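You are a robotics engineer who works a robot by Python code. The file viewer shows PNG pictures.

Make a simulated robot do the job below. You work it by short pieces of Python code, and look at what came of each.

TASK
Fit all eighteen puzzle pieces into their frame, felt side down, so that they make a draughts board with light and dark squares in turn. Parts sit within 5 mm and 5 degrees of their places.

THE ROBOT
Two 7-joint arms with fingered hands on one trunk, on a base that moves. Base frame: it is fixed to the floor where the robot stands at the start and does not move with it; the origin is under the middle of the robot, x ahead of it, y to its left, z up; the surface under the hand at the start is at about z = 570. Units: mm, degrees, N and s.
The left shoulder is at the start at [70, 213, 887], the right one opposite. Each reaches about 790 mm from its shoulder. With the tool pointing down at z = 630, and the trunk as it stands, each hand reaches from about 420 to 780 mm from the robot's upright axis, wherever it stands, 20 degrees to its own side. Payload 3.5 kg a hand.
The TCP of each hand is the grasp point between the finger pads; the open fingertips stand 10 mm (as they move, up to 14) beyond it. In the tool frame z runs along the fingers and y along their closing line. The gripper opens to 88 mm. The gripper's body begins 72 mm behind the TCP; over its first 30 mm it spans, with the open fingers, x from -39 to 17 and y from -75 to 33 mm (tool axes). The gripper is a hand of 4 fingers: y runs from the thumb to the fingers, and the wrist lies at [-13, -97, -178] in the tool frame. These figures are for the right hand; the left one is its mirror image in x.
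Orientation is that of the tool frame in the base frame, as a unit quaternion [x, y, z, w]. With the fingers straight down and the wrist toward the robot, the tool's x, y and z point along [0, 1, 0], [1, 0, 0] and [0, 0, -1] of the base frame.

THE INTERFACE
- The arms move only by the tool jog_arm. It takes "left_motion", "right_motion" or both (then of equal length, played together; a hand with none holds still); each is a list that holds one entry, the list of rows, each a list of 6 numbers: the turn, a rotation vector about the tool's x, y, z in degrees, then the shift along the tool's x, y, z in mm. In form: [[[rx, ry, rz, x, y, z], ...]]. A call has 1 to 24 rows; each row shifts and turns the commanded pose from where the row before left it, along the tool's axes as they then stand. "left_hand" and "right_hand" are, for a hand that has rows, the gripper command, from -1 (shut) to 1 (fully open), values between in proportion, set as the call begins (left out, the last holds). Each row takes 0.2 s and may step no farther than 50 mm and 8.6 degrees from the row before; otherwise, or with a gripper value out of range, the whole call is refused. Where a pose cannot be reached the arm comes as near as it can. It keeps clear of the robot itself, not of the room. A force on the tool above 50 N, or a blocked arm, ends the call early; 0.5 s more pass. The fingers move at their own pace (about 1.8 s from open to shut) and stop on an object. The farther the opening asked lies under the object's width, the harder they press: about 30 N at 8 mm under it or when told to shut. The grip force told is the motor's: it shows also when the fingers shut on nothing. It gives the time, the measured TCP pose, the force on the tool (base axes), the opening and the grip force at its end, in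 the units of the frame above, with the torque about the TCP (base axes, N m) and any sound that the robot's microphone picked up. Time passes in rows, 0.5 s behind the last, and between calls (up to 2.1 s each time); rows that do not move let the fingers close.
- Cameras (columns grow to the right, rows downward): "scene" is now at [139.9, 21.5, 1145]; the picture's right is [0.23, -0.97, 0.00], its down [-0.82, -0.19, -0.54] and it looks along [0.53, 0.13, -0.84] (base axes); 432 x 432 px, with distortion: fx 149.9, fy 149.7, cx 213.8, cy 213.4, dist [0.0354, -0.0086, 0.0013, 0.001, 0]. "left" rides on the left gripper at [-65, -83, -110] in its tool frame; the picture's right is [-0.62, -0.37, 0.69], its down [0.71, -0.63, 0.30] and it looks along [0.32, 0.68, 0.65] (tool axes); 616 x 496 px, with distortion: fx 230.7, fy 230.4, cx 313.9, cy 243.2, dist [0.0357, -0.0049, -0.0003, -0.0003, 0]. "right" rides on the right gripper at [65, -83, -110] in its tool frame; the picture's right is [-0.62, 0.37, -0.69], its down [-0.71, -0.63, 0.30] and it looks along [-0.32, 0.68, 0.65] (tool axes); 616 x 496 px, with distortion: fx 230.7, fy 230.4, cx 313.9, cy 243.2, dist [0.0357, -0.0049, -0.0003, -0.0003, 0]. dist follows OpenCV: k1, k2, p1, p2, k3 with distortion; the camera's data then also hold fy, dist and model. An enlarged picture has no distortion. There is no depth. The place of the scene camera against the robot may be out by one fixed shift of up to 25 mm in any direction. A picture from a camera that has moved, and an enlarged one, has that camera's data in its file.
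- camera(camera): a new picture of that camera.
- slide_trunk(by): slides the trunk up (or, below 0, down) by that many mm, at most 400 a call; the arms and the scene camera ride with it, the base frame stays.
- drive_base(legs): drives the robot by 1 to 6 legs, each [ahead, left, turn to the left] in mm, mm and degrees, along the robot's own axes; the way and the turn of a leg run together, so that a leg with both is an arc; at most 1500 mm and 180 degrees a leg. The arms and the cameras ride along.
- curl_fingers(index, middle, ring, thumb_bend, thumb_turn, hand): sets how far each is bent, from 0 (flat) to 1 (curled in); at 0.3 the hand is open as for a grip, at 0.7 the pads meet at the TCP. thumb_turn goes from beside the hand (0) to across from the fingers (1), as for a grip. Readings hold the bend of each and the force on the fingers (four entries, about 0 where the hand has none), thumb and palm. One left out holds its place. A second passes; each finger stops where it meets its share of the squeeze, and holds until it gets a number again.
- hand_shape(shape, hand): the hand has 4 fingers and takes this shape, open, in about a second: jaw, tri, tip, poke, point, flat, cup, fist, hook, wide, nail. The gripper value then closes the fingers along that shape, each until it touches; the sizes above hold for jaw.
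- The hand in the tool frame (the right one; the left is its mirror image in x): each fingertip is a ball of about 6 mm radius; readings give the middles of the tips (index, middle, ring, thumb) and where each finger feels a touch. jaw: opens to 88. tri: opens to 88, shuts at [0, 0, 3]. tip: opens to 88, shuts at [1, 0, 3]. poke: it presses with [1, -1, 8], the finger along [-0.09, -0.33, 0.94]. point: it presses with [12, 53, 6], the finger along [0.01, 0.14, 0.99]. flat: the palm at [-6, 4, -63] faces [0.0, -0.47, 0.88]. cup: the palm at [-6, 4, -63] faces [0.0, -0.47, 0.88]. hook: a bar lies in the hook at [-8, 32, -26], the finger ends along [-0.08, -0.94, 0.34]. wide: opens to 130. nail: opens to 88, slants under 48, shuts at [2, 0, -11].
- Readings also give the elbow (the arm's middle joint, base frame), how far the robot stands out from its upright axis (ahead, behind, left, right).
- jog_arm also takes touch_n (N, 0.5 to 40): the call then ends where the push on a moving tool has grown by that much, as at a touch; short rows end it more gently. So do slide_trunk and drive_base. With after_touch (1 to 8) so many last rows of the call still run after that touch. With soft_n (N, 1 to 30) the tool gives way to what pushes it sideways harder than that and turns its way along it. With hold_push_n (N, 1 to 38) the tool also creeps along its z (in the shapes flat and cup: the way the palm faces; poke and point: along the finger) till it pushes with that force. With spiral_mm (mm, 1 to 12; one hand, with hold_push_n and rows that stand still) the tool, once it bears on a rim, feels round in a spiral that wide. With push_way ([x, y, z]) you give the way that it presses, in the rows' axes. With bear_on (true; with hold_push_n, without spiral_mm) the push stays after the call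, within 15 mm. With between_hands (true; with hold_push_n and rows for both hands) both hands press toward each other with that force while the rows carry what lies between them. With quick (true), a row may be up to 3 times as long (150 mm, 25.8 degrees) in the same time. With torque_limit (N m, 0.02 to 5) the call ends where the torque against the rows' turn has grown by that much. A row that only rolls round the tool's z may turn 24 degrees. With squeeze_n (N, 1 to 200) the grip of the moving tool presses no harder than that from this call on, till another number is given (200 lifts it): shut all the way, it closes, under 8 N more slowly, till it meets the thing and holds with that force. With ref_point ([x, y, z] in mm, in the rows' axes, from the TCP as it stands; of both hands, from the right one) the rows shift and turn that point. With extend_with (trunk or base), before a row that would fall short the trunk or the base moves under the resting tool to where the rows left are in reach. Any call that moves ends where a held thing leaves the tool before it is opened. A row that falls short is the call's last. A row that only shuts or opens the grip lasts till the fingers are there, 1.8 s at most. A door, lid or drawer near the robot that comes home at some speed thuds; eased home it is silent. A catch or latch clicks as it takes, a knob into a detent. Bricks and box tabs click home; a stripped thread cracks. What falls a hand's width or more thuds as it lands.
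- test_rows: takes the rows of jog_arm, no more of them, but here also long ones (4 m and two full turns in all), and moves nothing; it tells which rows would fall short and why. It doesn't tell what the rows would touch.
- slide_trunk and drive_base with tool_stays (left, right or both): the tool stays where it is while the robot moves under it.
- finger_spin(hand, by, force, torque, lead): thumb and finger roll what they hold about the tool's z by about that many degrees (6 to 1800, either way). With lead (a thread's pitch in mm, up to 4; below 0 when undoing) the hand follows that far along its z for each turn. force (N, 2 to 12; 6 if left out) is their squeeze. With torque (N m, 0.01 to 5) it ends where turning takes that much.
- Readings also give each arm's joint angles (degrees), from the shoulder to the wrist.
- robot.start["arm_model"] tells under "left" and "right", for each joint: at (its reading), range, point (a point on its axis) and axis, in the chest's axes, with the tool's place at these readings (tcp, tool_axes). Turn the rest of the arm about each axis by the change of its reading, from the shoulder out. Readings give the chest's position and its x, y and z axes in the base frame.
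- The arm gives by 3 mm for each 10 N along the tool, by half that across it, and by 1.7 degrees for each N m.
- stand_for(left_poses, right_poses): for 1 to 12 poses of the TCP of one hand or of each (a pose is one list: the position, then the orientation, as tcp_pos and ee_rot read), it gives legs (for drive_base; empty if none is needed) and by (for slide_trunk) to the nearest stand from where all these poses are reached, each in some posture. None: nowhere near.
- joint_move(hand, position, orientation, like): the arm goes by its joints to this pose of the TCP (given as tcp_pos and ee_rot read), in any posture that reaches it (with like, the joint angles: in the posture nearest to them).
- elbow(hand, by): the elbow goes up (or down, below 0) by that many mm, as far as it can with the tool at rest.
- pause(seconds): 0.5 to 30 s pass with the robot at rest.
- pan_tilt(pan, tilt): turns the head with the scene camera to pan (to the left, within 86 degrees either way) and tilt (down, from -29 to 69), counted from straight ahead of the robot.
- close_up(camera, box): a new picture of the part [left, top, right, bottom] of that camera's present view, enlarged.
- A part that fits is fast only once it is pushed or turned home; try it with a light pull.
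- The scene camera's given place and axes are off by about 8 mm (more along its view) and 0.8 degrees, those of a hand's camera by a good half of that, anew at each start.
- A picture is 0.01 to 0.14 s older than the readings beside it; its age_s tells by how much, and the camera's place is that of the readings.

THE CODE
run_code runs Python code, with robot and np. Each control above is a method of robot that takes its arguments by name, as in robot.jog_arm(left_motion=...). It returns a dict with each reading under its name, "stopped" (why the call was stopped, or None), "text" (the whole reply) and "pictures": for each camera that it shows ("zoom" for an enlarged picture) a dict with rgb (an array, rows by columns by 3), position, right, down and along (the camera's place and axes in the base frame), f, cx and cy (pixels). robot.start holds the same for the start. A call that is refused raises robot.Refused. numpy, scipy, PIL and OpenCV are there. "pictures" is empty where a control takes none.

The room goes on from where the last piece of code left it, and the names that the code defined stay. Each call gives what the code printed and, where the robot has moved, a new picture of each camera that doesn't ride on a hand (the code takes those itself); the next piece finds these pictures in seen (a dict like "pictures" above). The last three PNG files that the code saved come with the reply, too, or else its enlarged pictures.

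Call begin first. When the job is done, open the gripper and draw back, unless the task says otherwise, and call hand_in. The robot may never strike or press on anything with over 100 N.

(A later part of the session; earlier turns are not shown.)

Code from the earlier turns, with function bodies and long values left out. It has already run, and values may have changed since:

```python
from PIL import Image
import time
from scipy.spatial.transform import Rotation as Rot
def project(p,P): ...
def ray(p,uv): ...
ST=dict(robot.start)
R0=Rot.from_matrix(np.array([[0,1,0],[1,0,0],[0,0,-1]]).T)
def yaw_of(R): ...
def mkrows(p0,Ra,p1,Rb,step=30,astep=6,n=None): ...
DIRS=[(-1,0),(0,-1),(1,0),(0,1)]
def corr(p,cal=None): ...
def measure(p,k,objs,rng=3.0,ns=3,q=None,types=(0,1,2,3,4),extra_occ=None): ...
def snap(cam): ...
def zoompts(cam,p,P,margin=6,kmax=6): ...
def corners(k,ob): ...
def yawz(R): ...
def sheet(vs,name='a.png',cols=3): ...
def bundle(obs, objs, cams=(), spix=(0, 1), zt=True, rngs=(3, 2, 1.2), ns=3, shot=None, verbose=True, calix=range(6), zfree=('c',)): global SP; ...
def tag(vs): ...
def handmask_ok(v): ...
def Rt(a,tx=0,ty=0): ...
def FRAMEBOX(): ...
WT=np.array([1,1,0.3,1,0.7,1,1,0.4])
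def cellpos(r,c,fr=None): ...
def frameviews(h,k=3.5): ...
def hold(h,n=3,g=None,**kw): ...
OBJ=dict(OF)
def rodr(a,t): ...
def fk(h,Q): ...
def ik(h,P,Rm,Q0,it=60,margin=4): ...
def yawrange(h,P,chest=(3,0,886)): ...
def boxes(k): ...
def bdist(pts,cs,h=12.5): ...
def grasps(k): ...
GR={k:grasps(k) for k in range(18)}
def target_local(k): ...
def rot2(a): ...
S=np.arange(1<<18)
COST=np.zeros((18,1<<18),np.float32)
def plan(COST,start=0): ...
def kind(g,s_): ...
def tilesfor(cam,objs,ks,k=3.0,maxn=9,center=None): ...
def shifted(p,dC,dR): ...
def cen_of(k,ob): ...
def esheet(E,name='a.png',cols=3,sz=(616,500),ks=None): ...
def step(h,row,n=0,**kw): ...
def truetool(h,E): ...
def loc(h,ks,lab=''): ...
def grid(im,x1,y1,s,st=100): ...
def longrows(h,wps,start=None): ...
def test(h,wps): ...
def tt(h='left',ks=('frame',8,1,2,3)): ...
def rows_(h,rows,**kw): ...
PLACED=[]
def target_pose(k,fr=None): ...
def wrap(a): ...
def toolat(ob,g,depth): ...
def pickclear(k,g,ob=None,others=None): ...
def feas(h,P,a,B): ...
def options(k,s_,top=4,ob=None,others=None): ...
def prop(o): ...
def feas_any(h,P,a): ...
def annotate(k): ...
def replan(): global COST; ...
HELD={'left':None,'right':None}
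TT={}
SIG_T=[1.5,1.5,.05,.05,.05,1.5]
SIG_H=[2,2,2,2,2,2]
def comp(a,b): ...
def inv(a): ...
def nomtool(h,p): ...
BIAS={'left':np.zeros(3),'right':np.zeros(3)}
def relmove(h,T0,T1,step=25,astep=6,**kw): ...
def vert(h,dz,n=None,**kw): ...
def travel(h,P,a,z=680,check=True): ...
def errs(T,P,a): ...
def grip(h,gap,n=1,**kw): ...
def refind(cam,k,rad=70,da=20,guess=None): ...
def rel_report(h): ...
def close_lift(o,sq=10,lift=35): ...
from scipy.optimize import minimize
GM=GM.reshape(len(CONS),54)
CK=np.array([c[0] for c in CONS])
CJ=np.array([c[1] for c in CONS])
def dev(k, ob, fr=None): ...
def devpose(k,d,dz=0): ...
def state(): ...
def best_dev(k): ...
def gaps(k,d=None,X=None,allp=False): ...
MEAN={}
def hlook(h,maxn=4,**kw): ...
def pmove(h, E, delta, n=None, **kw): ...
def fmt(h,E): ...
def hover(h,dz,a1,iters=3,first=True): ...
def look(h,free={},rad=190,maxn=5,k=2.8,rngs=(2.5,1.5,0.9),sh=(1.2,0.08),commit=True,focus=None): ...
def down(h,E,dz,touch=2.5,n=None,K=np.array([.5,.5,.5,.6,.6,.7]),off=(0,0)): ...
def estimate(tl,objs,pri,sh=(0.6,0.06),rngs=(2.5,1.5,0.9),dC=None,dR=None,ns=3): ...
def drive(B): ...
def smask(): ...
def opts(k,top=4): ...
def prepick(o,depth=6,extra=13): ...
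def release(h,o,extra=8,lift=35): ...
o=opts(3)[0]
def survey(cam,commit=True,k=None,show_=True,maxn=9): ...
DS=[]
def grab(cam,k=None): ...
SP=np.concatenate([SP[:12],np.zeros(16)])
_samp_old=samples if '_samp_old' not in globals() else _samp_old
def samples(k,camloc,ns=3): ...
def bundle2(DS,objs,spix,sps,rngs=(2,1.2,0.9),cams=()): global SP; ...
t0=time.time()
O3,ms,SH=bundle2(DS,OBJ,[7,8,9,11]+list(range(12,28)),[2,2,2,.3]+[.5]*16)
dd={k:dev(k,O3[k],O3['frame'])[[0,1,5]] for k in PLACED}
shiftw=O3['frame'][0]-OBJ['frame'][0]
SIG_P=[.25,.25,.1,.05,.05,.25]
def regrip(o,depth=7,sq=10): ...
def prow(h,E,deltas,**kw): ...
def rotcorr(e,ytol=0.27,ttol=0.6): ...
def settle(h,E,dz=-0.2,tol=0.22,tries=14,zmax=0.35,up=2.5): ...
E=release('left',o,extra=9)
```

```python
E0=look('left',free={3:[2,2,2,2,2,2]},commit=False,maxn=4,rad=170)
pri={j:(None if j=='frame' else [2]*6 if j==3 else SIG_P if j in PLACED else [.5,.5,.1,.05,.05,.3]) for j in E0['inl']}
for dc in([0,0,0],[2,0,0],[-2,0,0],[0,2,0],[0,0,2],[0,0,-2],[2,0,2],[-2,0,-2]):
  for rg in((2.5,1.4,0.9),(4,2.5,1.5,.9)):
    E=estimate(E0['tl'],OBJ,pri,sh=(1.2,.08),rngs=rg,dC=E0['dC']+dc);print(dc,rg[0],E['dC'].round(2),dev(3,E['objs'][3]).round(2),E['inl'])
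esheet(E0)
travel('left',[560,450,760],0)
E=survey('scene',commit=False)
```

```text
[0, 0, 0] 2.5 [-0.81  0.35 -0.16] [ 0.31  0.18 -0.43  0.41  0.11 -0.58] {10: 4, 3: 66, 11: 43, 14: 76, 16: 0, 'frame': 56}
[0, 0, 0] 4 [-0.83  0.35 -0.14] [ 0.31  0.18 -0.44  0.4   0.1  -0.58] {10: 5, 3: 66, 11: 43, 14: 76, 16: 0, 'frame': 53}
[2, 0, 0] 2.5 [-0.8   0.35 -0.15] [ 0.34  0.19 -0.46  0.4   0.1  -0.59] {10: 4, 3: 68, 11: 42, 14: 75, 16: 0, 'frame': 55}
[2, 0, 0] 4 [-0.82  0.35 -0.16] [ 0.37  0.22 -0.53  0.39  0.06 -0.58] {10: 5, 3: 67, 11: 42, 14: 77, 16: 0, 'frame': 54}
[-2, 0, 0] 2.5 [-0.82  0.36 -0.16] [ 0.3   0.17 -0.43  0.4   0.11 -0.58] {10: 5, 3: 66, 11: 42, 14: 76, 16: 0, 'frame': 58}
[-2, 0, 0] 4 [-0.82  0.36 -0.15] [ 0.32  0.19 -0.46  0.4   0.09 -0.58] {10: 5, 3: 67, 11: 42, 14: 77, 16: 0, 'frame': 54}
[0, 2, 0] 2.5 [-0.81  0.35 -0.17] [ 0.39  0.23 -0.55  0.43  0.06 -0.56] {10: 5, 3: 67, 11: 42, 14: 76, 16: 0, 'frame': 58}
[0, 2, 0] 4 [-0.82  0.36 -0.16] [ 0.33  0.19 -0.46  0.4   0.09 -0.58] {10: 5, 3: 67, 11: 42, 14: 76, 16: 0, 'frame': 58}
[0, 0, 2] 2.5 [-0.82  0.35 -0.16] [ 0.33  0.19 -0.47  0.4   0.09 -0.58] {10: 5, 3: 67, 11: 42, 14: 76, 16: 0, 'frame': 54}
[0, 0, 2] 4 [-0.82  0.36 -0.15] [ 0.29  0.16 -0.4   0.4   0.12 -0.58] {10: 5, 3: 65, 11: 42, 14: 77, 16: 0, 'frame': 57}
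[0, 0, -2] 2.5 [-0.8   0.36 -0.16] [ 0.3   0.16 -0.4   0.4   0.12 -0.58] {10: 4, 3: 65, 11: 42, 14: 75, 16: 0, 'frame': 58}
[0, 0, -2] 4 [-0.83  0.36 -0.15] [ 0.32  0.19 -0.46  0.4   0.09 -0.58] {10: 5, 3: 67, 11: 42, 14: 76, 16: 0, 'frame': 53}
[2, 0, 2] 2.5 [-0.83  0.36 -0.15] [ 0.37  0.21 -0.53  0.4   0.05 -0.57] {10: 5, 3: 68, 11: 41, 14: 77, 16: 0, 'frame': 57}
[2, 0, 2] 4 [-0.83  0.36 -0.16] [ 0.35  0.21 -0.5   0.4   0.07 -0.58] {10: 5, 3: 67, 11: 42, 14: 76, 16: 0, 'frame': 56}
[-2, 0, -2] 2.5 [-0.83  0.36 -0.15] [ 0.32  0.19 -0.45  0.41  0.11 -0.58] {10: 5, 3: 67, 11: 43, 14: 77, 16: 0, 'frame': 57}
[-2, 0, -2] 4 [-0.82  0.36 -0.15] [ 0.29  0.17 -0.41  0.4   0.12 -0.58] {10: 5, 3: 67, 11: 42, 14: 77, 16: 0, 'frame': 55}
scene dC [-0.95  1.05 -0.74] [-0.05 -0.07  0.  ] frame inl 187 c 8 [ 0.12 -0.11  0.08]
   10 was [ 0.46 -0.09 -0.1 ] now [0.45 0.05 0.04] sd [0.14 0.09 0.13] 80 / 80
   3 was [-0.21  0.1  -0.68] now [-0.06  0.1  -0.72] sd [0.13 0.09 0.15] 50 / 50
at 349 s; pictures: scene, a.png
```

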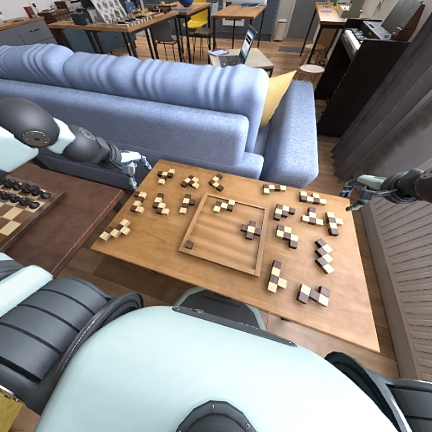

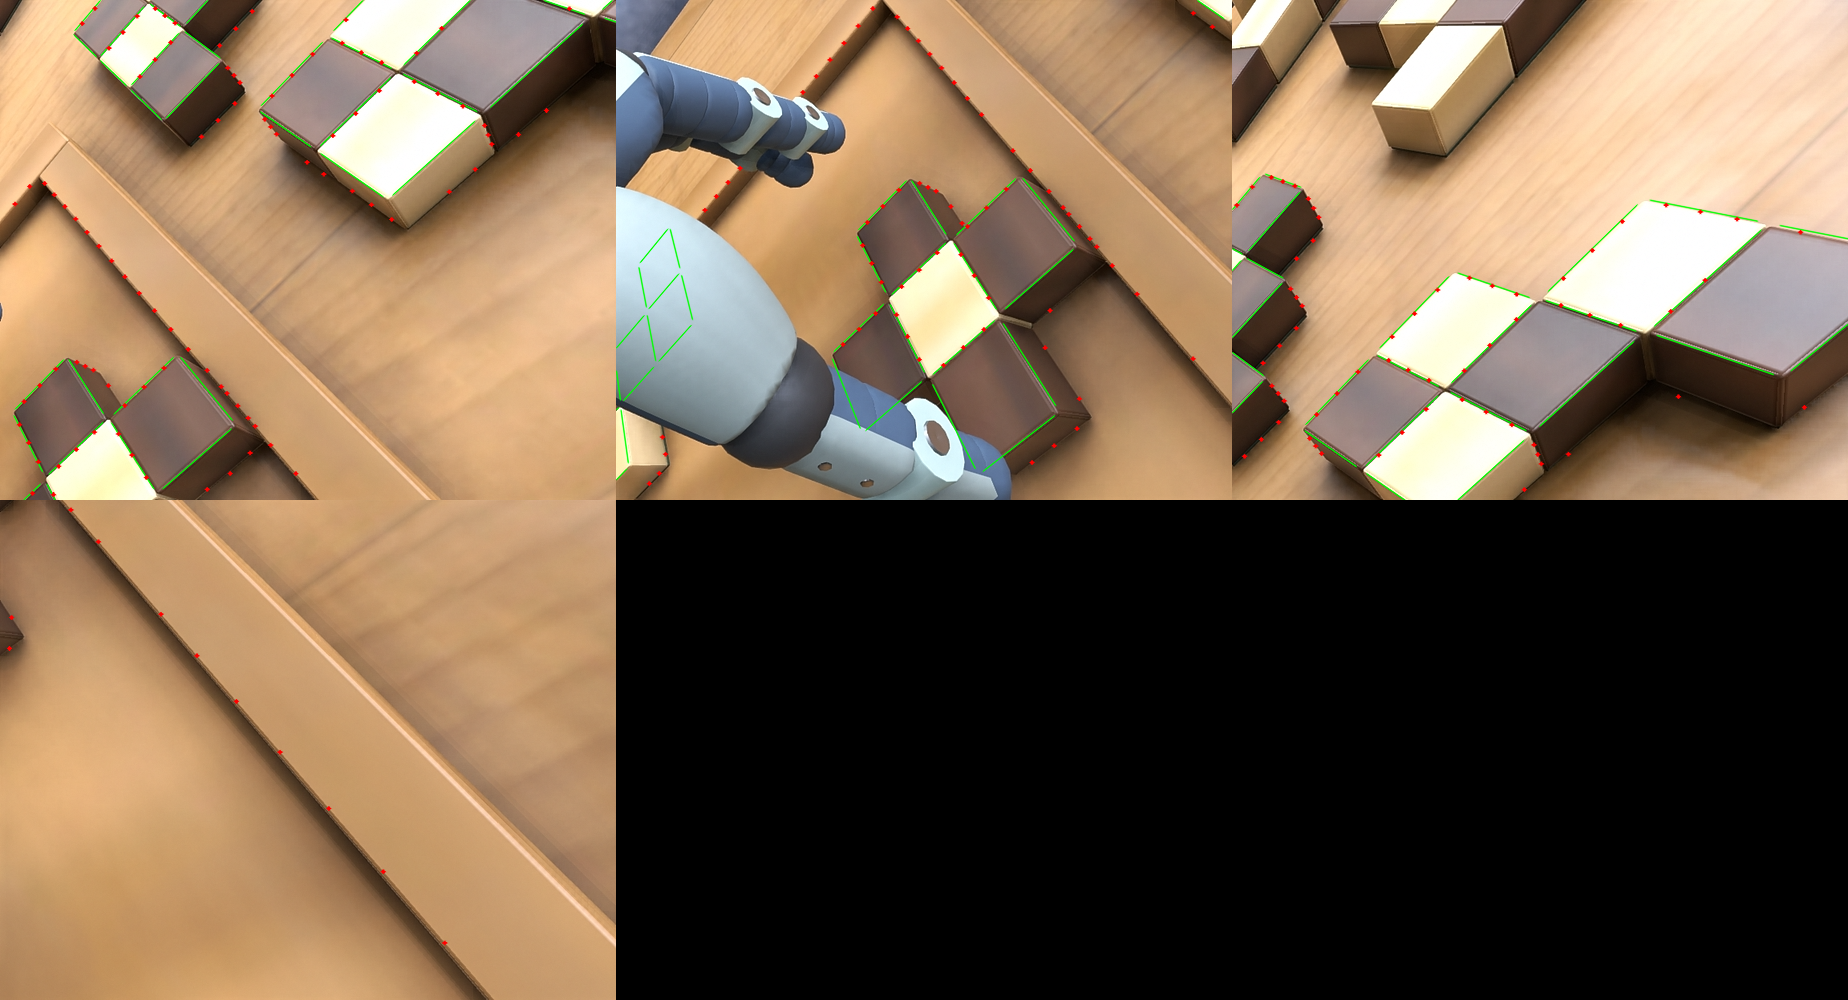

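```python
OBJ[3]=devpose(3,[-0.1,0.1,-0.7]);OBJ[10]=devpose(10,[0.45,0,-0.03])
for k in range(18):
    for g in GR[k]:
        if g['w']>60:g['cost']+=0.9
HB={'left':None,'right':None}
def look(h,free={},rad=190,maxn=5,k=2.8,rngs=(2.5,1.5,0.9),sh=(1.0,0.08),commit=True,focus=None,calib=None):
    p=snap(h);T=nomtool(h,p);objs=dict(OBJ);pri={}
    T0=(T[0]+BIAS[h],T[1]);hk=HELD[h][0] if HELD[h] else None
    if hk is not None:
        objs[hk]=comp(T0,HELD[h][1])
        if HB[h] is not None:objs[hk]=comp(objs[hk],inv(HB[h]))
    c=T[0] if focus is None else np.array(focus,float)
    oth=HELD['left' if h=='right' else 'right']
    if oth:objs.pop(oth[0])
    for j in objs:
        if j=='frame':pri[j]=None
        elif j=='c':
            if np.linalg.norm(cen_of(j,objs[j])[:2]-c[:2])<rad+60:pri[j]=[.3,.3,.3,.05,.05,.1]
        elif j==hk or np.linalg.norm(cen_of(j,objs[j])[:2]-c[:2])<rad+60:pri[j]=SIG_P if j in PLACED else [.5,.5,.1,.05,.05,.3]
    pri.update(free);tl=[]
    if hk is not None:pri[hk]=SIG_H
    main=hk if hk is not None else (list(free)[0] if len(free)==1 else None)
    if main is not None:
        z=zoompts(h,p,corners(main,objs[main]),margin=10)
        if z is not None:tl=[z]
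    tl+=tilesfor(h,objs,[j for j in pri if j!=main],k=k,maxn=maxn,center=(c,rad))[1]
    E=estimate(tl,objs,pri,sh=sh,rngs=rngs,dC=BIAS[h]);E['T']=TT[h]=truetool(h,E);E['p']=p
    if calib is not None:
        o2=dict(E['objs']);E2=estimate(tl,o2,{calib:SIG_H},sh=(1e-3,1e-4),rngs=(1.5,.9),dC=E['dC'],dR=E['dR'],pin=True)
        HB[h]=comp(inv(E2['objs'][calib]),E['objs'][calib])
        print('view bias',(cen_of(calib,E2['objs'][calib])-cen_of(calib,E['objs'][calib])).round(2),np.degrees((E2['objs'][calib][1]*E['objs'][calib][1].inv()).as_rotvec()).round(2))
    if hk is not None:
        E['raw']=E['objs'][hk]
        if HB[h] is not None:E['objs'][hk]=comp(E['raw'],HB[h])
    if commit:
        for j in pri:
            if pri[j] is not None and E['inl'][j]>=10 and (j in free or j==hk):OBJ[j]=E['objs'][j]
        if hk is not None and E['inl'][hk]>=12:HELD[h]=(hk,comp(inv(E['T']),E['objs'][hk]))
    return E
def estimate(tl,objs,pri,sh=(0.6,0.06),rngs=(2.5,1.5,0.9),dC=None,dR=None,ns=3,pin=False):
    objs0=dict(objs);objs=dict(objs);free=[k for k in pri if pri[k] is not None]
    I={k:6+6*i for i,k in enumerate(free)};n=6+6*len(free)
    dC=np.zeros(3) if dC is None else np.array(dC,float);dR=Rot.identity() if dR is None else dR
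    c0,r0=(dC.copy(),dR) if pin else (np.zeros(3),Rot.identity())
    pw=np.concatenate([1/np.array([sh[0]]*3+[np.radians(sh[1])]*3)**2]+[1/(np.array(pri[k])*[1,1,1,.01745,.01745,.01745])**2 for k in free])
    hk=[k for k in free if pri[k][0]>=1.4]
    for rng in rngs:
        ms=[]
        for p in tl:
            q=shifted(p,dC,dR);q0=corr(p);h,w=p['rgb'].shape[:2]
            for k in pri:
                if k!='frame':
                    P=corners(k,objs[k])
                    if ((P-q['position'])@q['along']).max()<40:continue
                    uv=project(q,P)
                    if (uv.max(0)<0).any() or (uv.min(0)>[w,h]).any():continue
                m=measure(p,k,objs,rng,5 if k in hk else ns,q=q)
                if m is None:continue
                if k=='c':
                    keep=m['Y']!=2
                    if not keep.any():continue
                    m={a:(b[keep] if isinstance(b,np.ndarray) else b) for a,b in m.items()}
                t=np.stack([-m['n'][:,1],m['n'][:,0]],1)
                mm=np.cross(ray(q0,m['f']),ray(q0,m['f']+t));mm/=np.linalg.norm(mm,axis=1,keepdims=True)
                mm*=np.sign((mm*(ray(q0,m['f']+m['n'])-ray(q0,m['f']))).sum(1))[:,None]
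                m['m']=mm;m['L']=m['A']@SP;m['C']=q0['position']
                m['sig']=np.sqrt(0.12**2+(0.35/m['sc'])**2)/WT[m['Y']]*(1.1 if k=='frame' else 1)
                ms.append(m)
        for it in range(8):
            Hs=np.diag(pw);pv=np.concatenate([dC-c0,(dR*r0.inv()).as_rotvec()]+[np.concatenate([cen_of(k,objs[k])-cen_of(k,objs0[k]),(objs[k][1]*objs0[k][1].inv()).as_rotvec()]) for k in free]);g=pw*pv
            for m in ms:
                k=m['k'];P=objs[k][1].apply(m['L'])+objs[k][0];mm=dR.apply(m['m']);d=P-m['C']-dC
                e=(mm*d).sum(1);m['e']=e
                J=np.concatenate([-mm,-np.cross(d,mm)],1);ix=list(range(6))
                if k in I:
                    J=np.concatenate([J,mm,np.cross(P-cen_of(k,objs[k]),mm)],1);ix+=list(range(I[k],I[k]+6))
                fs=np.maximum(1.5*m['sig'],rng/(3+it));w=1/(1+(e/fs)**2)**(1.5 if rng<1.1 else 1)/m['sig']**2
                Hs[np.ix_(ix,ix)]+=J.T@(J*w[:,None]);g[ix]+=J.T@(w*e)
            dx=-np.linalg.solve(Hs,g);dC=dC+dx[:3];dR=Rot.from_rotvec(dx[3:6])*dR
            for k in free:
                v=dx[I[k]:I[k]+6];c=cen_of(k,objs[k]);r=Rot.from_rotvec(v[3:])
                objs[k]=(c+v[:3]+r.apply(objs[k][0]-c),r*objs[k][1])
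            if abs(dx).max()<2e-3:break
    Cv=np.linalg.inv(Hs);sd=np.sqrt(np.diag(Cv))*np.tile([1,1,1,57.3,57.3,57.3],n//6)
    inl={k:sum(int((abs(m['e'])<2.5*m['sig']).sum()) for m in ms if m['k']==k) for k in pri}
    tot={k:sum(len(m['e']) for m in ms if m['k']==k) for k in pri}
    return dict(objs=objs,dC=dC,dR=dR,ms=ms,inl=inl,tot=tot,sd={k:sd[I[k]:I[k]+6] for k in free},sdc=sd[:6],tl=tl)
def close_lift(o,sq=10,lift=35):
    h,g=o['h'],o['g'];k=g['k']
    E=look(h,free={k:SIG_T},rngs=(2,1.3,.9),maxn=4,rad=190,calib=k)
    HELD[h]=(k,comp(inv(TT[h]),OBJ[k]));rel_report(h)
    r=hold(h,4,-1,squeeze_n=sq)
    r=vert(h,8,n=2);r=vert(h,lift-8)
    if r['stopped']:print(r['stopped'])
    E=look(h,maxn=2,rngs=(5,3,2,1));rel_report(h);print('inl',E['inl'][k],'/',E['tot'][k],'z %.1f'%OBJ[k][0][2])
    if E['inl'][k]<20 or ST[h+'_finger_gap']<g['w']-7:esheet(E);raise RuntimeError('grip doubtful')
    return E
order=replan()
```

```text
[1, 5, 8, 11, 12, 13, 9, 15, 6, 7, 16, 17, 4, 2, 14, 0] 14.69115225225687
next: {0: 1.44, 1: 0.0, 2: 1.0, 4: 1.35, 5: 0.0, 6: 1.59, 7: 1.05, 8: 0.0, 9: 0.5, 11: 0.0, 12: 0.2, 13: 0.0, 14: 2.31, 15: 0.15, 16: 1.1, 17: 0.3}
1 full w 25 m 3.0 off -26 -17 ang 270 rc [7.2 2. ] 0.98 ['left'] ['left']
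5 full w 25 m 5.0 off 7 -9 ang 90 rc [3.1 3. ] 0.11 ['left', 'right'] []
8 rim w 51 m 5.5 off 5 8 ang 270 rc [6.8 8.5] 0.07 ['left', 'right'] ['left', 'right']
11 rim w 51 m 6.0 off 8 -4 ang 0 rc [0.5 6. ] 0.07 ['left', 'right'] ['right']
12 full w 25 m 3.7 off 14 0 ang 0 rc [8.  4.2] 0.28 ['left', 'right'] ['right']
13 rim w 51 m 3.2 off -10 -8 ang 90 rc [2.  8.5] 0.21 ['right'] ['right']
9 drop w 51 m 3.2 off -13 -9 ang 270 rc [1.  7.5] 0.28 ['left'] ['left']
15 full w 51 m 3.2 off -13 -13 ang 0 rc [7.5 7. ] 0.33 ['left', 'right'] ['right']
6 full w 25 m 5.7 off 7 0 ang 270 rc [4.8 5. ] 0.06 ['left'] ['left']
7 drop w 51 m 6.5 off 0 -4 ang 90 rc [4.8 6.5] 0.01 ['right'] []
16 drop w 51 m 3.2 off 10 -8 ang 0 rc [8.5 6. ] 0.21 ['left', 'right'] ['left', 'right']
17 full w 25 m 3.0 off -4 0 ang 0 rc [4.  0.8] 0.08 ['left', 'right'] ['right']
4 rim w 25 m 12.0 off 0 -5 ang 90 rc [1.8 0. ] 0.01 ['left', 'right'] ['right']
2 drop w 25 m 3.7 off 14 16 ang 270 rc [1.2 1. ] 0.4 ['left'] ['left']
14 rim w 51 m 6.2 off -3 -9 ang 90 rc [6.1 0.5] 0.05 ['left', 'right'] ['right']
0 drop w 25 m 2.7 off -20 -4 ang 0 rc [6.  2.9] 0.56 ['left', 'right'] ['left']
at 349 s; pictures: none, as the robot has not moved
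```

```python
oo=opts(11);o=oo[0]
E=prepick(o,depth=3.5);E=close_lift(o);print(ST['right_fingertips'],ST.get('right_touch'));esheet(E)
```

```text
right rim cost 0.57 w 51 m 6.0 off 8 -4 yaw -9->-5 cl 33 both [(0, 100), (0, 200), (110, 100), (110, 200), (-60, 200)]
   right rim cost 0.83 w 51 m 3.5 off 16 -4 yaw -9->-5 cl 33 both [(0, 100), (0, 200), (110, 100), (110, 200), (-60, 200)]
   right drop cost 1.61 w 51 m 6.0 off -8 -4 yaw 81->85 cl 9 both [(110, 20), (110, 100), (110, 200)]
   right rim cost 1.75 w 25 m 3.0 off 31 -17 yaw -9->-5 cl 40 both [(0, 100), (0, 200), (110, 20), (110, 100), (110, 200)]
hover err [  1.07  -0.81 -33.42  -0.13   0.28   0.01] inl 251 dC [ 0.3  0.7 -0.4]
hover err [  0.08   0.09 -17.1    0.03  -0.29   0.01] inl 215 dC [-0.6  0.6  0.8]
hover err [-1.03  0.09 -0.92 -0.02  0.25 -0.02] inl 180 dC [0.7 1.1 0.4]
  err [-0.56 -0.3  -0.33 -0.03  0.21 -0.02]
view bias [-0.05  0.06  0.09] [-0.04  0.1  -0.05]
in hand: cen [ 7.35 -4.96  8.66] tilt [0.29 0.01] yaw -0.04 gap 62.8 gf 0.1 [0.0, 0.1, 0.1, 0.0, 0.0, 0.0]
in hand: cen [ 6.78 -4.6   8.92] tilt [-0.06  1.67] yaw 0.59 gap 45.9 gf 10.3 [4.9, 4.6, 0.1, 0.0, 9.5, 0.0]
inl 179 / 181 z 603.6
[[7.0, 28.1, 2.9], [-7.1, 29.4, 3.7], [-21.5, -4.3, -55.0], [0.0, -30.4, 3.9]] [[6.5, 25.0, 3.0], [-7.1, 24.8, 2.8], None, [-0.8, -26.0, 2.6]]
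at 358 s; pictures: scene, a.png
```

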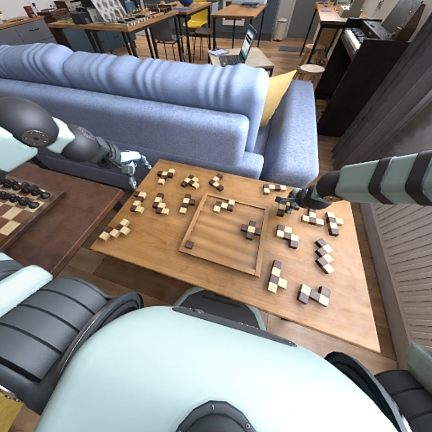

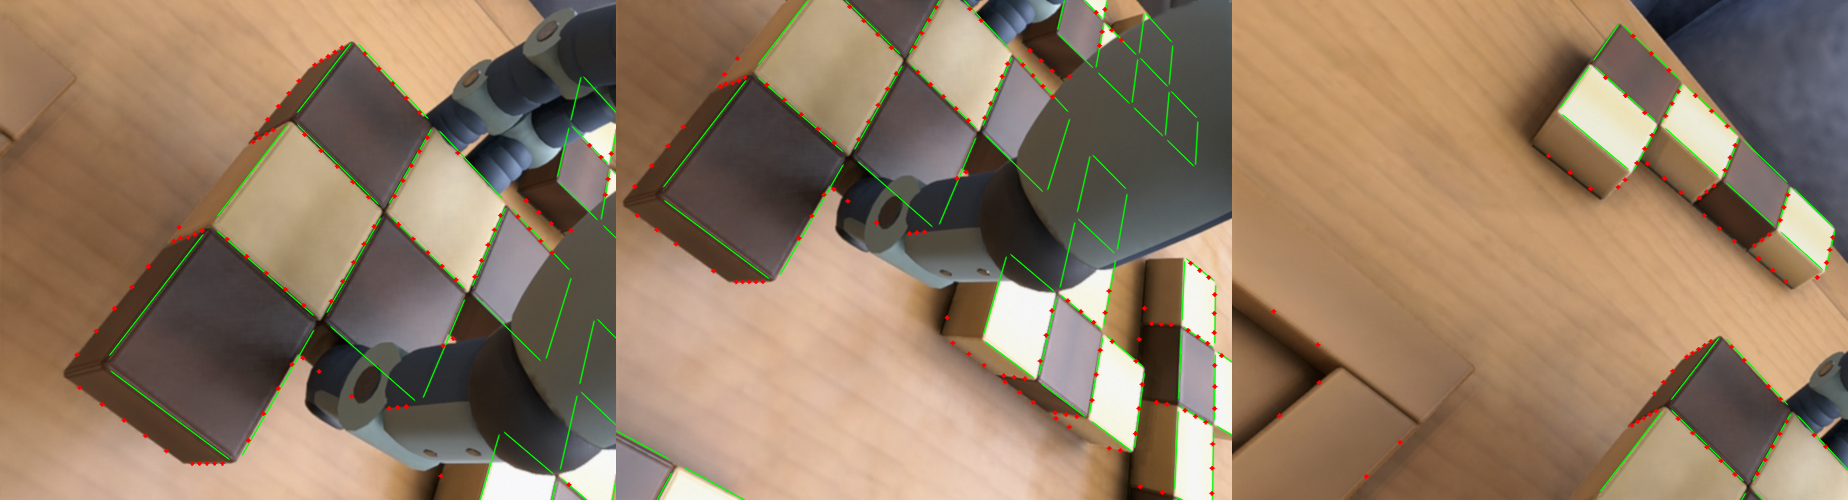

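```python
def hover(h,dz,a1,iters=3,first=True,maxit=7):
    k=HELD[h][0];d,_=best_dev(k)
    if first:
        T=comp(devpose(k,d,dz+8),inv(HELD[h][1]));a=yaw_of(T[1]);a+=360*round((a1-a)/360)
        travel(h,T[0],a,z=655)
    m=None;n=0
    for i in range(maxit+1):
        E=hlook(h,rngs=(4,2,1) if i==0 else (2.5,1.4,.9));print(' hover',fmt(h,E))
        if E['inl'][k]<15:raise RuntimeError('held piece not seen')
        y=E['dev'];d,_=best_dev(k);goal=np.array([d[0],d[1],dz,0,0,d[2]]);e=y-goal
        if i<=1 and first or m is None:m=y[:3].copy();n=1
        else:n+=1;m=m+max(.35,1/n)*(y[:3]-m)
        rc=rotcorr(e,ytol=0.22+0.02*i,ttol=0.5+0.03*i)
        if i==maxit or (i>=iters and not rc.any() and abs(m[:2]-goal[:2]).max()<0.4):break
        dl=goal[:3]-m;up=0 if dl[2]<-3 else 2.5
        prow(h,E,[[dl[0],dl[1],up,*rc],[0,0,dl[2]-up,0,0,0]]);m=m+dl
    MEAN[h]=np.concatenate([m,y[3:]]);print('goal',goal[[0,1,5]].round(2),'mean',m.round(2),'gaps at goal',gaps(k,d));return E
def down(h,E,dz,touch=2.5,off=(0,0),rot=False):
    k=HELD[h][0];d,_=best_dev(k);goal=np.array([d[0]+off[0],d[1]+off[1],dz,0,0,d[2]]);m=MEAN[h][:3];dl=goal[:3]-m
    kw=dict(touch_n=touch) if touch else {}
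    n=int(max(1,np.ceil(abs(dl[2])/2.5)));rc=rotcorr(E['dev']-goal,.35,.8) if rot else np.zeros(3)
    r=prow(h,E,[[dl[0],dl[1],dl[2]/n,*rc]]+[[0,0,dl[2]/n,0,0,0]]*(n-1),**kw);m=m+dl
    E=hlook(h,rngs=(4,2.2,1.4,0.9));print('to %.1f:'%dz,fmt(h,E))
    MEAN[h]=E['dev'].copy() if r['stopped'] else np.concatenate([m+.35*(E['dev'][:3]-m),E['dev'][3:]]);E['stopped']=r['stopped'];E['err']=E['dev']-goal
    E['ok']=not r['stopped'] and abs(E['err'][2])<1.4 and abs(E['err'][3:5]).max()<1.6
    return E
E=hover('right',20.5,o['a1']);print(E['inl'],E['sd'][11]);esheet(E)
for dz in(14.5,6.5,2):
    E=down('right',E,dz)
    if not E['ok']:print('check');break
```

```text
hover dev [ 0.06 -0.76 29.9  -0.51  0.34 -0.96] gaps {10: 1.37, -2: 0.45} inl 196 F [0.5, 0.9, -0.9]
 hover dev [ 0.96  0.31 20.08 -0.11  0.05  0.05] gaps {10: 0.57, -2: 0.0} inl 195 F [0.3, 0.7, -1.1]
 hover dev [-0.46 -0.13 19.83  0.01  0.08  0.43] gaps {10: 0.76, -2: 1.11} inl 190 F [0.0, -0.4, -1.6]
 hover dev [-0.89 -0.74 19.69 -1.56  0.43  0.36] gaps {10: 1.42, -2: 1.59} inl 200 F [-0.5, -0.3, -0.8]
 hover dev [-0.19 -0.49 20.27 -0.06  0.5  -0.08] gaps {10: 1.36, -2: 1.14} inl 197 F [1.1, -0.3, -0.5]
goal [ 0.15 -0.12 -0.03] mean [ 0.03 -0.25 20.42] gaps at goal {10: 1.0, -2: 0.83}
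{2: 40, 10: 98, 3: 16, 4: 13, 11: 197, 14: 19, 'frame': 46} [0.114 0.121 0.098 0.098 0.117 0.065]
to 14.5: dev [ 0.28  0.18 14.49  0.04  0.79 -0.94] gaps {10: 0.37, -2: 0.24} inl 196 F [1.2, 0.1, -0.2]
to 6.5: dev [ 0.43 -0.79  6.53  0.15  0.72 -0.64] gaps {10: 1.46, -2: 0.25} inl 191 F [0.2, 0.3, -0.8]
to 2.0: dev [ 0.25  0.28  1.91 -0.13  0.86 -0.87] gaps {10: 0.32, -2: 0.3} inl 131 F [-1.2, -0.6, 0.5]
at 368 s; pictures: scene, a.png
```

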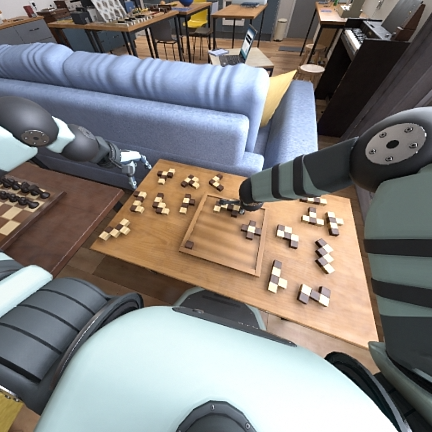

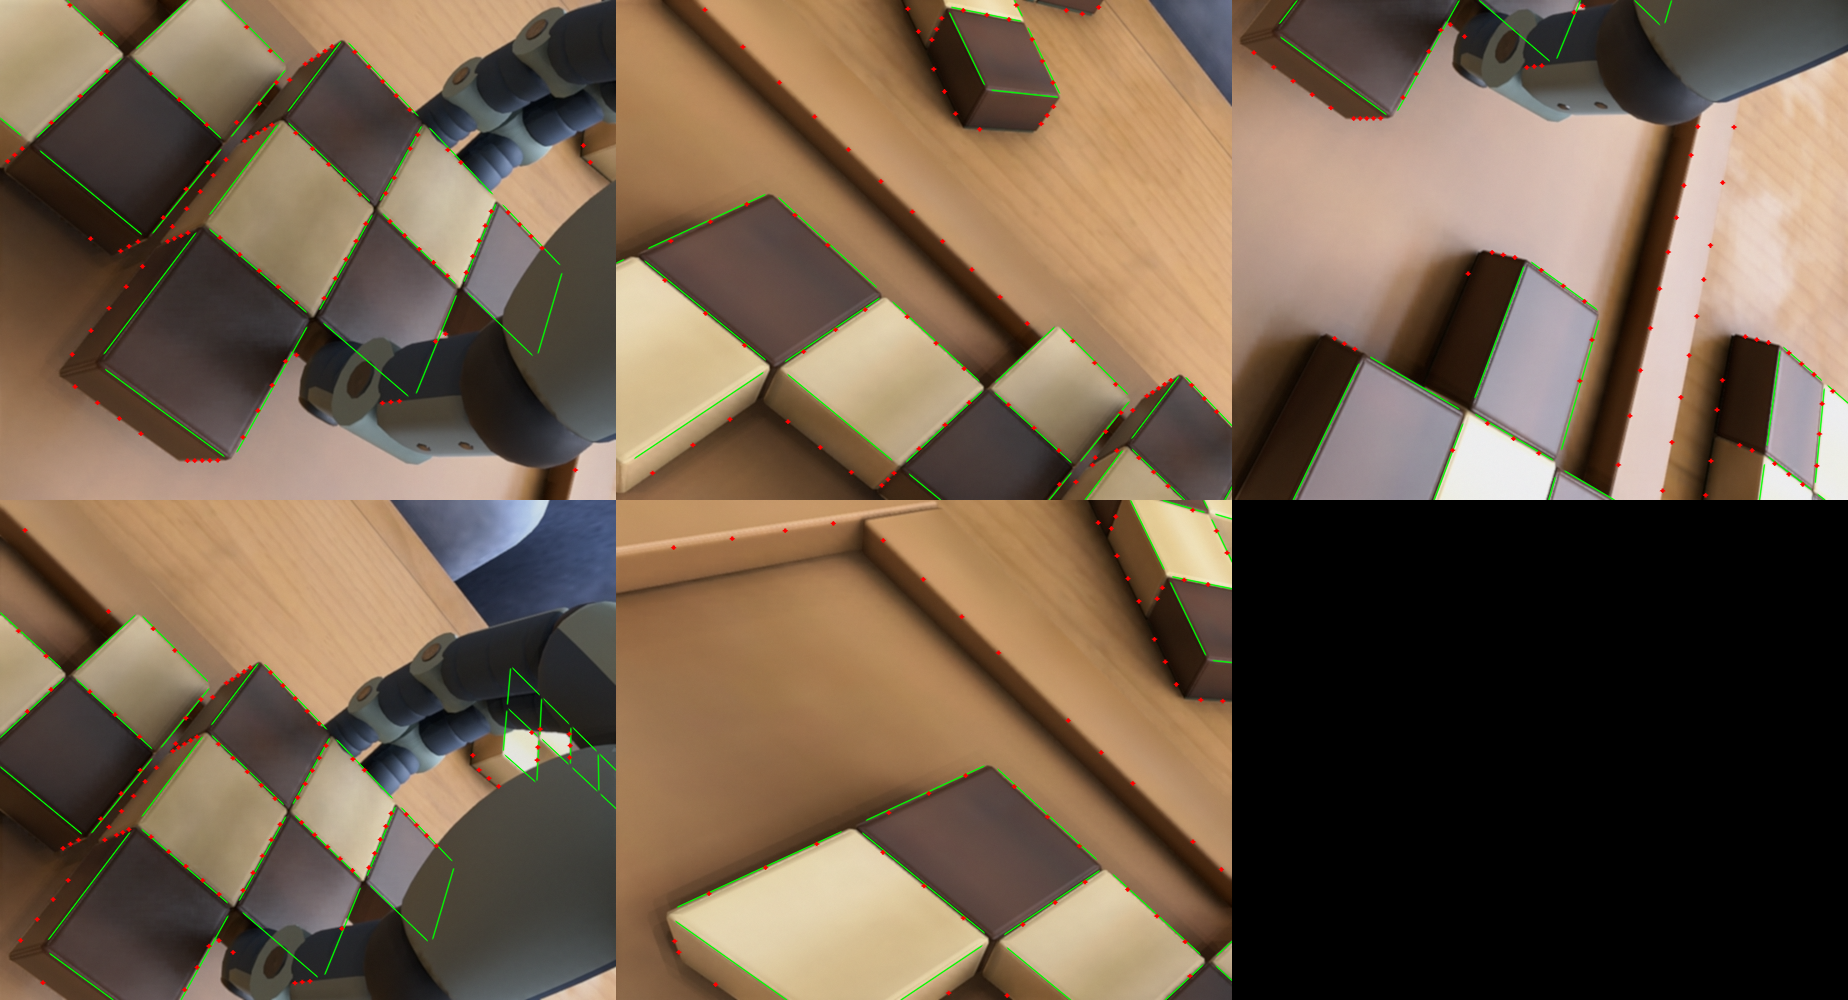

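```python
def fmt(h,E):
    k=HELD[h][0];T=E['T'];M=(R0*HELD[h][1][1]).as_matrix()
    return 'dev %s gaps %s inl %d F %s | tool %s hand %s'%(E['dev'].round(2),gaps(k,E['dev'][[0,1,5]]),E['inl'][k],ST[h+'_ft_force'],np.array([*(T[1].as_matrix()[:2,2]*57.3),yaw_of(T[1])]).round(1),np.array([*(M[:2,2]*57.3),np.degrees(np.arctan2(M[1,0],M[0,0]))]).round(1))
E=settle('right',E,dz=0.6,zmax=0.5)
hold('right',3,-1,squeeze_n=3);E=hlook('right');print('eased',fmt('right',E),ST['right_grasp_force'],ST['right_finger_gap'])
E=release('right',o,extra=8)
Image.fromarray(E['p']['rgb']).save('a.png')
```

```text
try 0 dev [ 0.62  0.03  1.24 -0.84  0.14 -0.26] gaps {10: 0.82, -2: 0.25} inl 126 F [-0.5, -0.7, 1.0] | tool [ 0.6  2.  -4.6] hand [ 0.6  2.9 -0.2]
 try 1 dev [-0.05 -0.31  1.22 -0.21 -0.28 -0.23] gaps {10: 1.17, -2: 0.94} inl 138 F [0.0, -0.4, 1.6] | tool [ 1.   2.5 -4.6] hand [ 0.6  2.7 -0.2]
accepted
eased dev [-0.86 -0.34  0.92  0.05 -1.01  0.55] gaps {10: 1.06, -2: 1.41} inl 138 F [-0.4, -0.7, 2.0] | tool [ 1.1  2.4 -4.6] hand [-0.1  2.4  0.6] 3.6 48.5
free fit [-0.71 -0.42 -0.13 -0.01  0.03  0.42] flat fit [-0.76 -0.36 -0.06  0.01  0.02  0.41] inl 92 / 92 sd [0.09 0.1  0.07]
gaps {10: 1.15, -2: 1.42}
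at 374 s; pictures: scene, a.png
```

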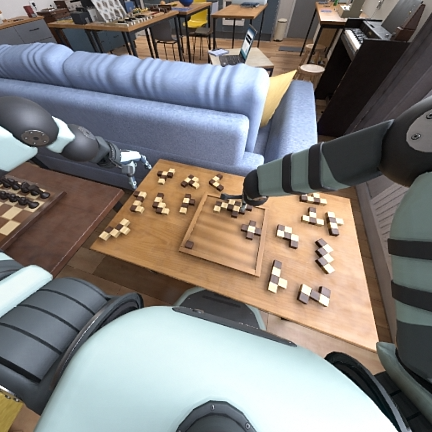

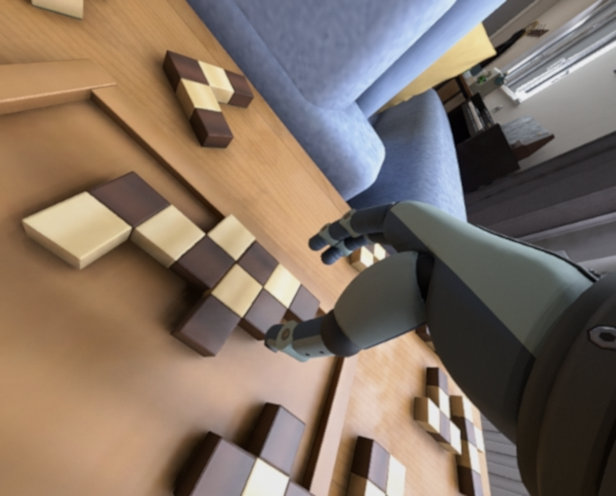

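```python
MODE={'m':'entry'}
def best_dev(k,mode=None):
    mode=mode or MODE['m']
    X=state();fr=np.array([j not in PLACED for j in range(18)]);ix=np.repeat(fr,3)
    rows=(GM[:,ix]!=0).any(1);A=GM[rows][:,ix];b=1+GM[rows][:,~ix]@X.ravel()[~ix]
    ck,cj=CK[rows],CJ[rows];pl=np.array(PLACED+[-1,-2])
    own=((ck==k)&np.isin(cj,pl))|((cj==k)&np.isin(ck,pl))
    off=np.where(cj<0,0.15,0.0)
    if mode=='final':off=np.where(own,np.where(cj<0,0.85,0.55),off)
    else:off=np.where(own,0,0.45)
    def f(x):
        e=np.exp(np.minimum(-(b+off+A@x)/0.25,30));return np.log(e.sum())+0.003*x@x,-(A.T@e)/0.25/e.sum()+0.006*x
    x=minimize(f,np.zeros(ix.sum()),jac=True,method='L-BFGS-B',options=dict(gtol=1e-9,ftol=1e-14)).x
    X[fr]=x.reshape(-1,3);return X[k],X
E=regrip(o,depth=3.3)
print(best_dev(11,'entry')[0],best_dev(11,'final')[0])
MODE['m']='final'
E=settle('right',E,dz=2.3,zmax=0.5,tol=0.25)
E=release('right',o,extra=8)
Image.fromarray(E['p']['rgb']).save('a.png')
```

```text
hover err [  0.98  -0.78 -31.18  -0.11  -0.38   0.14] inl 177 dC [0.4 0.  0.8]
hover err [  0.82   0.11 -17.55   0.29   0.26   0.12] inl 161 dC [-0.4  0.6  1.1]
hover err [-0.37 -0.07 -1.94 -0.08  0.1  -0.41] inl 141 dC [-0.2  0.3 -0.4]
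  err [-0.7   0.44 -1.37 -0.02  0.31 -0.  ]
  err [-0.57 -0.05 -0.89  0.1   0.16  0.19]
  err [-0.29 -0.08 -0.8   0.01  0.25  0.16]
  err [ 0.14  0.02 -1.07 -0.06  0.03 -0.17]
dev [-1.75  0.3  -0.39 -0.11 -0.13 -2.21] gaps {10: -0.03, -2: 1.62} inl 129 F [1.3, -0.2, 8.0] | tool [ 0.   0.3 -3.9] hand [-0.1  0.4 -2.8]
[-0.227 -0.222 -0.06 ] [0.511 0.191 0.143]
 try 0 dev [-2.61 -0.41  0.03 -0.39  0.16  0.94] gaps {10: 1.33, -2: 2.84} inl 128 F [-0.3, -0.6, 4.7] | tool [-0.3  0.1 -2. ] hand [-0.1  0.5 -1.6]
 try 1 dev [-1.84  0.07  0.5  -0.85  0.75  0.75] gaps {10: 1.09, -2: 2.23} inl 121 F [0.4, 0.8, 0.3] | tool [-0.8 -0.  -2.6] hand [ 0.   0.8 -1.2]
 try 2 dev [-1.25  0.12  0.5  -0.78  0.56  0.28] gaps {10: 1.38, -2: 2.03} inl 122 F [-0.3, -0.1, -0.3] | tool [-0.4  0.5 -3. ] hand [ 0.1  1.2 -1.2]
 try 3 dev [-0.86  0.75  1.37 -0.47  0.54  0.29] gaps {10: 0.88, -2: 1.63} inl 129 F [0.3, 0.2, -0.8] | tool [-0.3  1.4 -3. ] hand [ 0.2  1.8 -1.2]
 try 4 dev [ 0.36  0.05  1.74 -0.46  0.53  0.23] gaps {10: 1.68, -2: 0.45} inl 147 F [-0.4, -0.1, -0.2] | tool [-0.2  1.4 -3.1] hand [ 0.2  1.8 -1.2]
 try 5 dev [-0.33 -0.2   1.85 -0.43  0.5  -0.11] gaps {10: 1.92, -2: 1.28} inl 147 F [0.4, -0.3, 0.6] | tool [-0.2  1.4 -3.1] hand [ 0.2  1.8 -1.6]
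 try 6 dev [ 0.42  0.02  2.12 -0.48  0.52 -0.08] gaps {10: 1.72, -2: 0.54} inl 144 F [1.0, -0.6, -1.1] | tool [-0.3  1.4 -3. ] hand [ 0.2  1.9 -1.6]
 try 7 dev [ 0.79  0.84  1.84 -0.58  0.7  -0.09] gaps {10: 0.89, -2: 0.16} inl 117 F [0.2, 0.5, -0.6] | tool [-0.3  1.4 -3. ] hand [ 0.4  2.  -1.6]
 try 8 dev [ 0.78  0.51  1.97 -0.56  0.29 -0.13] gaps {10: 1.24, -2: 0.15} inl 117 F [0.0, -0.2, -0.3] | tool [ 0.1  1.4 -3. ] hand [ 0.4  2.  -1.6]
accepted
free fit [ 0.85  0.18 -0.12  0.04  0.03 -0.01] flat fit [ 0.84  0.22 -0.06  0.01  0.02 -0.02] inl 93 / 93 sd [0.09 0.1  0.06]
gaps {10: 1.57, -2: 0.15}
at 393 s; pictures: scene, a.png
```

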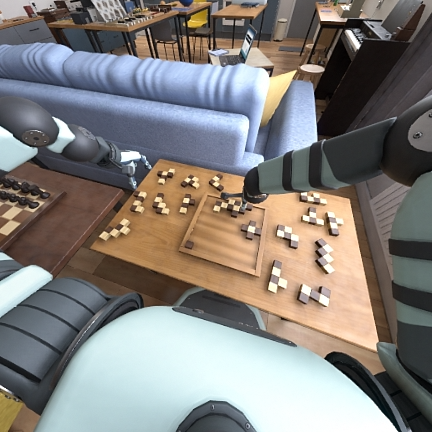

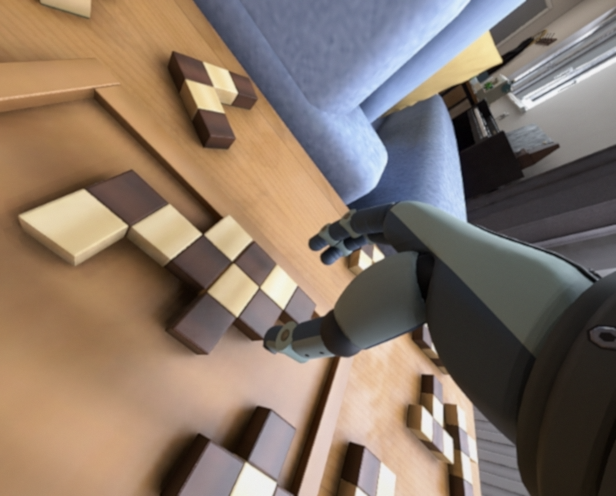

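```python
MODE['m']='entry'
def park(h):
    x,y,_=ST['robot x, y, heading'];sg=1 if h=='left' else -1
    travel(h,[x+450,y+sg*330,740],0,z=700)
park('right')
E=survey('scene')
def report():
    X=state();_,X2=best_dev([j for j in range(18) if j not in PLACED][0]) if len(PLACED)<18 else (0,X)
    for k in range(18):
        if k not in PLACED and len(gaps(k,X=X2))>0:
            d=best_dev(k,'entry')[0];g=gaps(k,d)
            if set(g)-{-2}:print('  next',k,d.round(2),g)
report()
def scenecheck():
    # are the loose pieces and the frame where I have them?
    objs=dict(OBJ);ks=[j for j in range(18) if j not in PLACED and not any(v and v[0]==j for v in HELD.values())]
    p,tl=tilesfor('scene',objs,ks+['frame'],k=5,maxn=9)
    E=estimate(tl,objs,{'frame':None,**{j:[1,1,.1,.05,.05,1] for j in ks}},sh=(2,.1),rngs=(3,2,1.2))
    print({j:(E['inl'][j],(cen_of(j,E['objs'][j])-cen_of(j,OBJ[j]))[:2].round(1).tolist()) for j in ks});return E
E=scenecheck()
```

```text
scene dC [-0.92  0.99 -0.74] [-0.06 -0.07  0.01] frame inl 173 c 8 [ 0.12 -0.11  0.08]
   10 was [0.74 0.82 0.11] now [0.72 0.93 0.08] sd [0.14 0.08 0.13] 79 / 79
   3 was [-0.1  0.1 -0.7] now [-0.05  0.12 -0.78] sd [0.13 0.08 0.14] 53 / 54
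   11 was [ 0.84  0.22 -0.02] now [0.9  0.42 0.01] sd [0.14 0.08 0.12] 71 / 71
  next 1 [ 0.39 -0.25  0.1 ] {-1: 1.27, -2: 1.22}
  next 2 [0.24 0.92 0.2 ] {10: 0.56, -2: 0.59}
  next 5 [0.19 0.34 0.3 ] {10: 1.3, 11: 1.1}
  next 6 [ 0.28  0.2  -0.11] {11: 1.57}
  next 7 [-0.07  0.55 -0.37] {3: 1.05}
  next 8 [-0.45  0.34 -0.2 ] {3: 0.95, -2: 1.16}
  next 9 [ 0.18 -0.05 -0.41] {3: 0.89, 11: 1.23, -2: 0.89}
  next 13 [0.03 0.07 0.17] {3: 0.63, -2: 0.91}
  next 17 [ 0.12 -0.14  0.21] {10: 1.45, -2: 1.1}
{0: (126, [-0.3, -0.1]), 1: (127, [-0.2, 0.2]), 2: (87, [-0.1, 0.2]), 4: (53, [0.0, 0.1]), 5: (63, [-0.0, 0.1]), 6: (132, [-0.3, -0.5]), 7: (121, [-0.2, -0.2]), 8: (136, [-0.2, 0.1]), 9: (51, [-0.3, -0.3]), 12: (70, [-0.1, 0.2]), 13: (69, [-0.1, 0.2]), 14: (117, [-0.1, 0.2]), 15: (95, [-0.1, 0.2]), 16: (57, [-0.2, 0.1]), 17: (46, [-0.1, 0.3])}
at 397 s; pictures: scene, 1693_zoom.png, 1694_zoom.png, 1695_zoom.png
```

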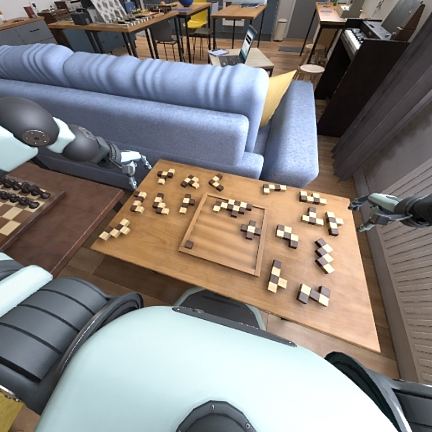

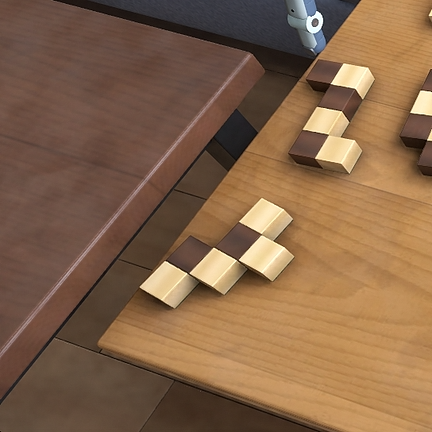

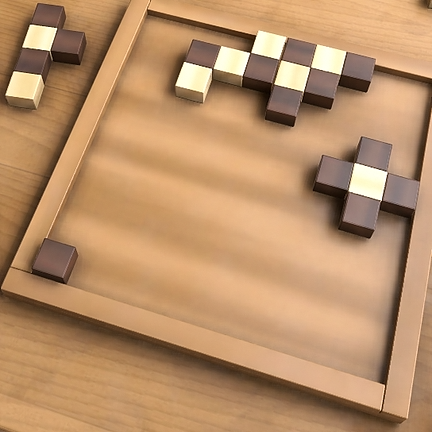

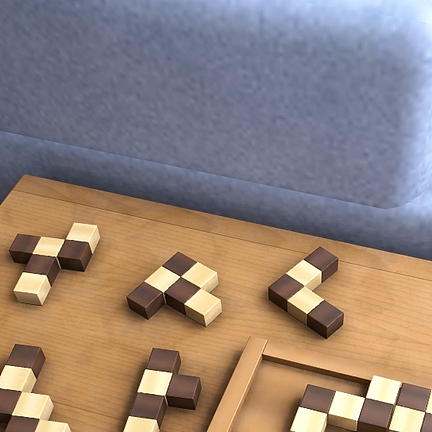

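```python
def gcost(g,kd):return g['cost']*{'full':1,'rim':1.4,'drop':2.5}[kd]+{'full':0,'rim':.3,'drop':1.0}[kd]
def replan(force=None):
    global COST
    s0=smask()
    for k in range(18):
        if k in PLACED:continue
        annotate(k);d={}
        for g in GR[k]:
            key=(g['blk'],g['rim'],g['fix'],g['extra'])
            if g['extra']<50 and (key not in d or g['cost']<d[key]['cost']):d[key]=g
        c=np.full(1<<18,99.)
        for g in d.values():c=np.minimum(c,g['extra']+np.where(((S&g['blk'])!=0)|g['fix'],gcost(g,'drop'),gcost(g,'rim' if g['rim'] else 'full')))
        COST[k]=c
    order,V=plan(COST,s0);s_=s0;print(order,V[s0])
    print('next:',{k:round(float(COST[k][s0]+V[s0|1<<k]-V[s0]),2) for k in range(18) if k not in PLACED})
    for k in order:
        g=min(GR[k],key=lambda g:g['extra']+gcost(g,kind(g,s_)));t,a=target_local(k)
        print(k,kind(g,s_),'w',g['w'],'m',round(g['m'],1),'off',round(g['off']),round(g['offy']),'ang',(g['ang']+a)%360,'rc',(4.5-(rot2(a)@g['c']+t)/26).round(1),round(g['cost'],2),g['pl'],g['di']);s_|=1<<k
    return order
def best_dev(k,mode=None):
    mode=mode or MODE['m']
    X=state();fr=np.array([j not in PLACED for j in range(18)]);ix=np.repeat(fr,3)
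    rows=(GM[:,ix]!=0).any(1);A=GM[rows][:,ix];b=1+GM[rows][:,~ix]@X.ravel()[~ix]
    ck,cj=CK[rows],CJ[rows];pl=np.array(PLACED+[-1,-2])
    own=((ck==k)&np.isin(cj,pl))|((cj==k)&np.isin(ck,pl));rim=cj==-2
    if mode=='final':off=np.where(own,np.where(cj<0,0.7,0.5),np.where(rim,0.3,0))
    elif mode=='entry':off=np.where(own,np.where(rim,0.9,0),1.0)
    elif mode=='rim':off=np.where(own,np.where(rim,0,0.45),1.0)
    def f(x):
        e=np.exp(np.minimum(-(b+off+A@x)/0.25,30));return np.log(e.sum())+0.003*x@x,-(A.T@e)/0.25/e.sum()+0.006*x
    x=minimize(f,np.zeros(ix.sum()),jac=True,method='L-BFGS-B',options=dict(gtol=1e-9,ftol=1e-14)).x
    X[fr]=x.reshape(-1,3);return X[k],X
order=replan()
```

```text
[1, 8, 12, 13, 9, 15, 16, 17, 4, 2, 14, 0, 6, 5, 7] 12.745789039880037
next: {0: 0.75, 1: 0.0, 2: 0.71, 4: 0.91, 5: 0.38, 6: 1.42, 7: 0.9, 8: 0.0, 9: 0.8, 12: 0.07, 13: 0.0, 14: 1.88, 15: 0.21, 16: 1.11, 17: 0.0}
1 full w 25 m 3.0 off -26 -17 ang 270 rc [7.2 2. ] 0.98 ['left'] ['left']
8 rim w 51 m 5.5 off 5 8 ang 270 rc [6.8 8.5] 0.07 ['left', 'right'] ['left', 'right']
12 full w 25 m 3.7 off 14 0 ang 0 rc [8.  4.2] 0.28 ['left', 'right'] ['right']
13 rim w 51 m 3.2 off -10 -8 ang 90 rc [2.  8.5] 0.21 ['right'] ['right']
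9 drop w 51 m 3.2 off -13 -9 ang 270 rc [1.  7.5] 0.28 ['left'] ['left']
15 full w 51 m 3.2 off -13 -13 ang 0 rc [7.5 7. ] 0.33 ['left', 'right'] ['right']
16 drop w 51 m 3.2 off 10 -8 ang 0 rc [8.5 6. ] 0.21 ['left', 'right'] ['left', 'right']
17 full w 25 m 3.0 off -4 0 ang 0 rc [4.  0.8] 0.08 ['left', 'right'] ['right']
4 rim w 25 m 12.0 off 0 -5 ang 90 rc [1.8 0. ] 0.01 ['left', 'right'] ['right']
2 drop w 25 m 3.7 off 14 16 ang 270 rc [1.2 1. ] 0.4 ['left'] ['left']
14 rim w 51 m 6.2 off -3 -9 ang 90 rc [6.1 0.5] 0.05 ['left', 'right'] ['right']
0 full w 25 m 3.0 off -26 -9 ang 270 rc [5.2 4. ] 0.87 ['left'] ['left']
6 full w 25 m 13.0 off -7 0 ang 270 rc [4.2 5. ] 0.05 ['left'] ['left']
5 drop w 25 m 6.0 off 8 -9 ang 90 rc [3. 3.] 0.1 ['right'] []
7 drop w 51 m 6.5 off 0 -4 ang 90 rc [4.8 6.5] 0.01 ['right'] []
at 397 s; pictures: none, as the robot has not moved
```

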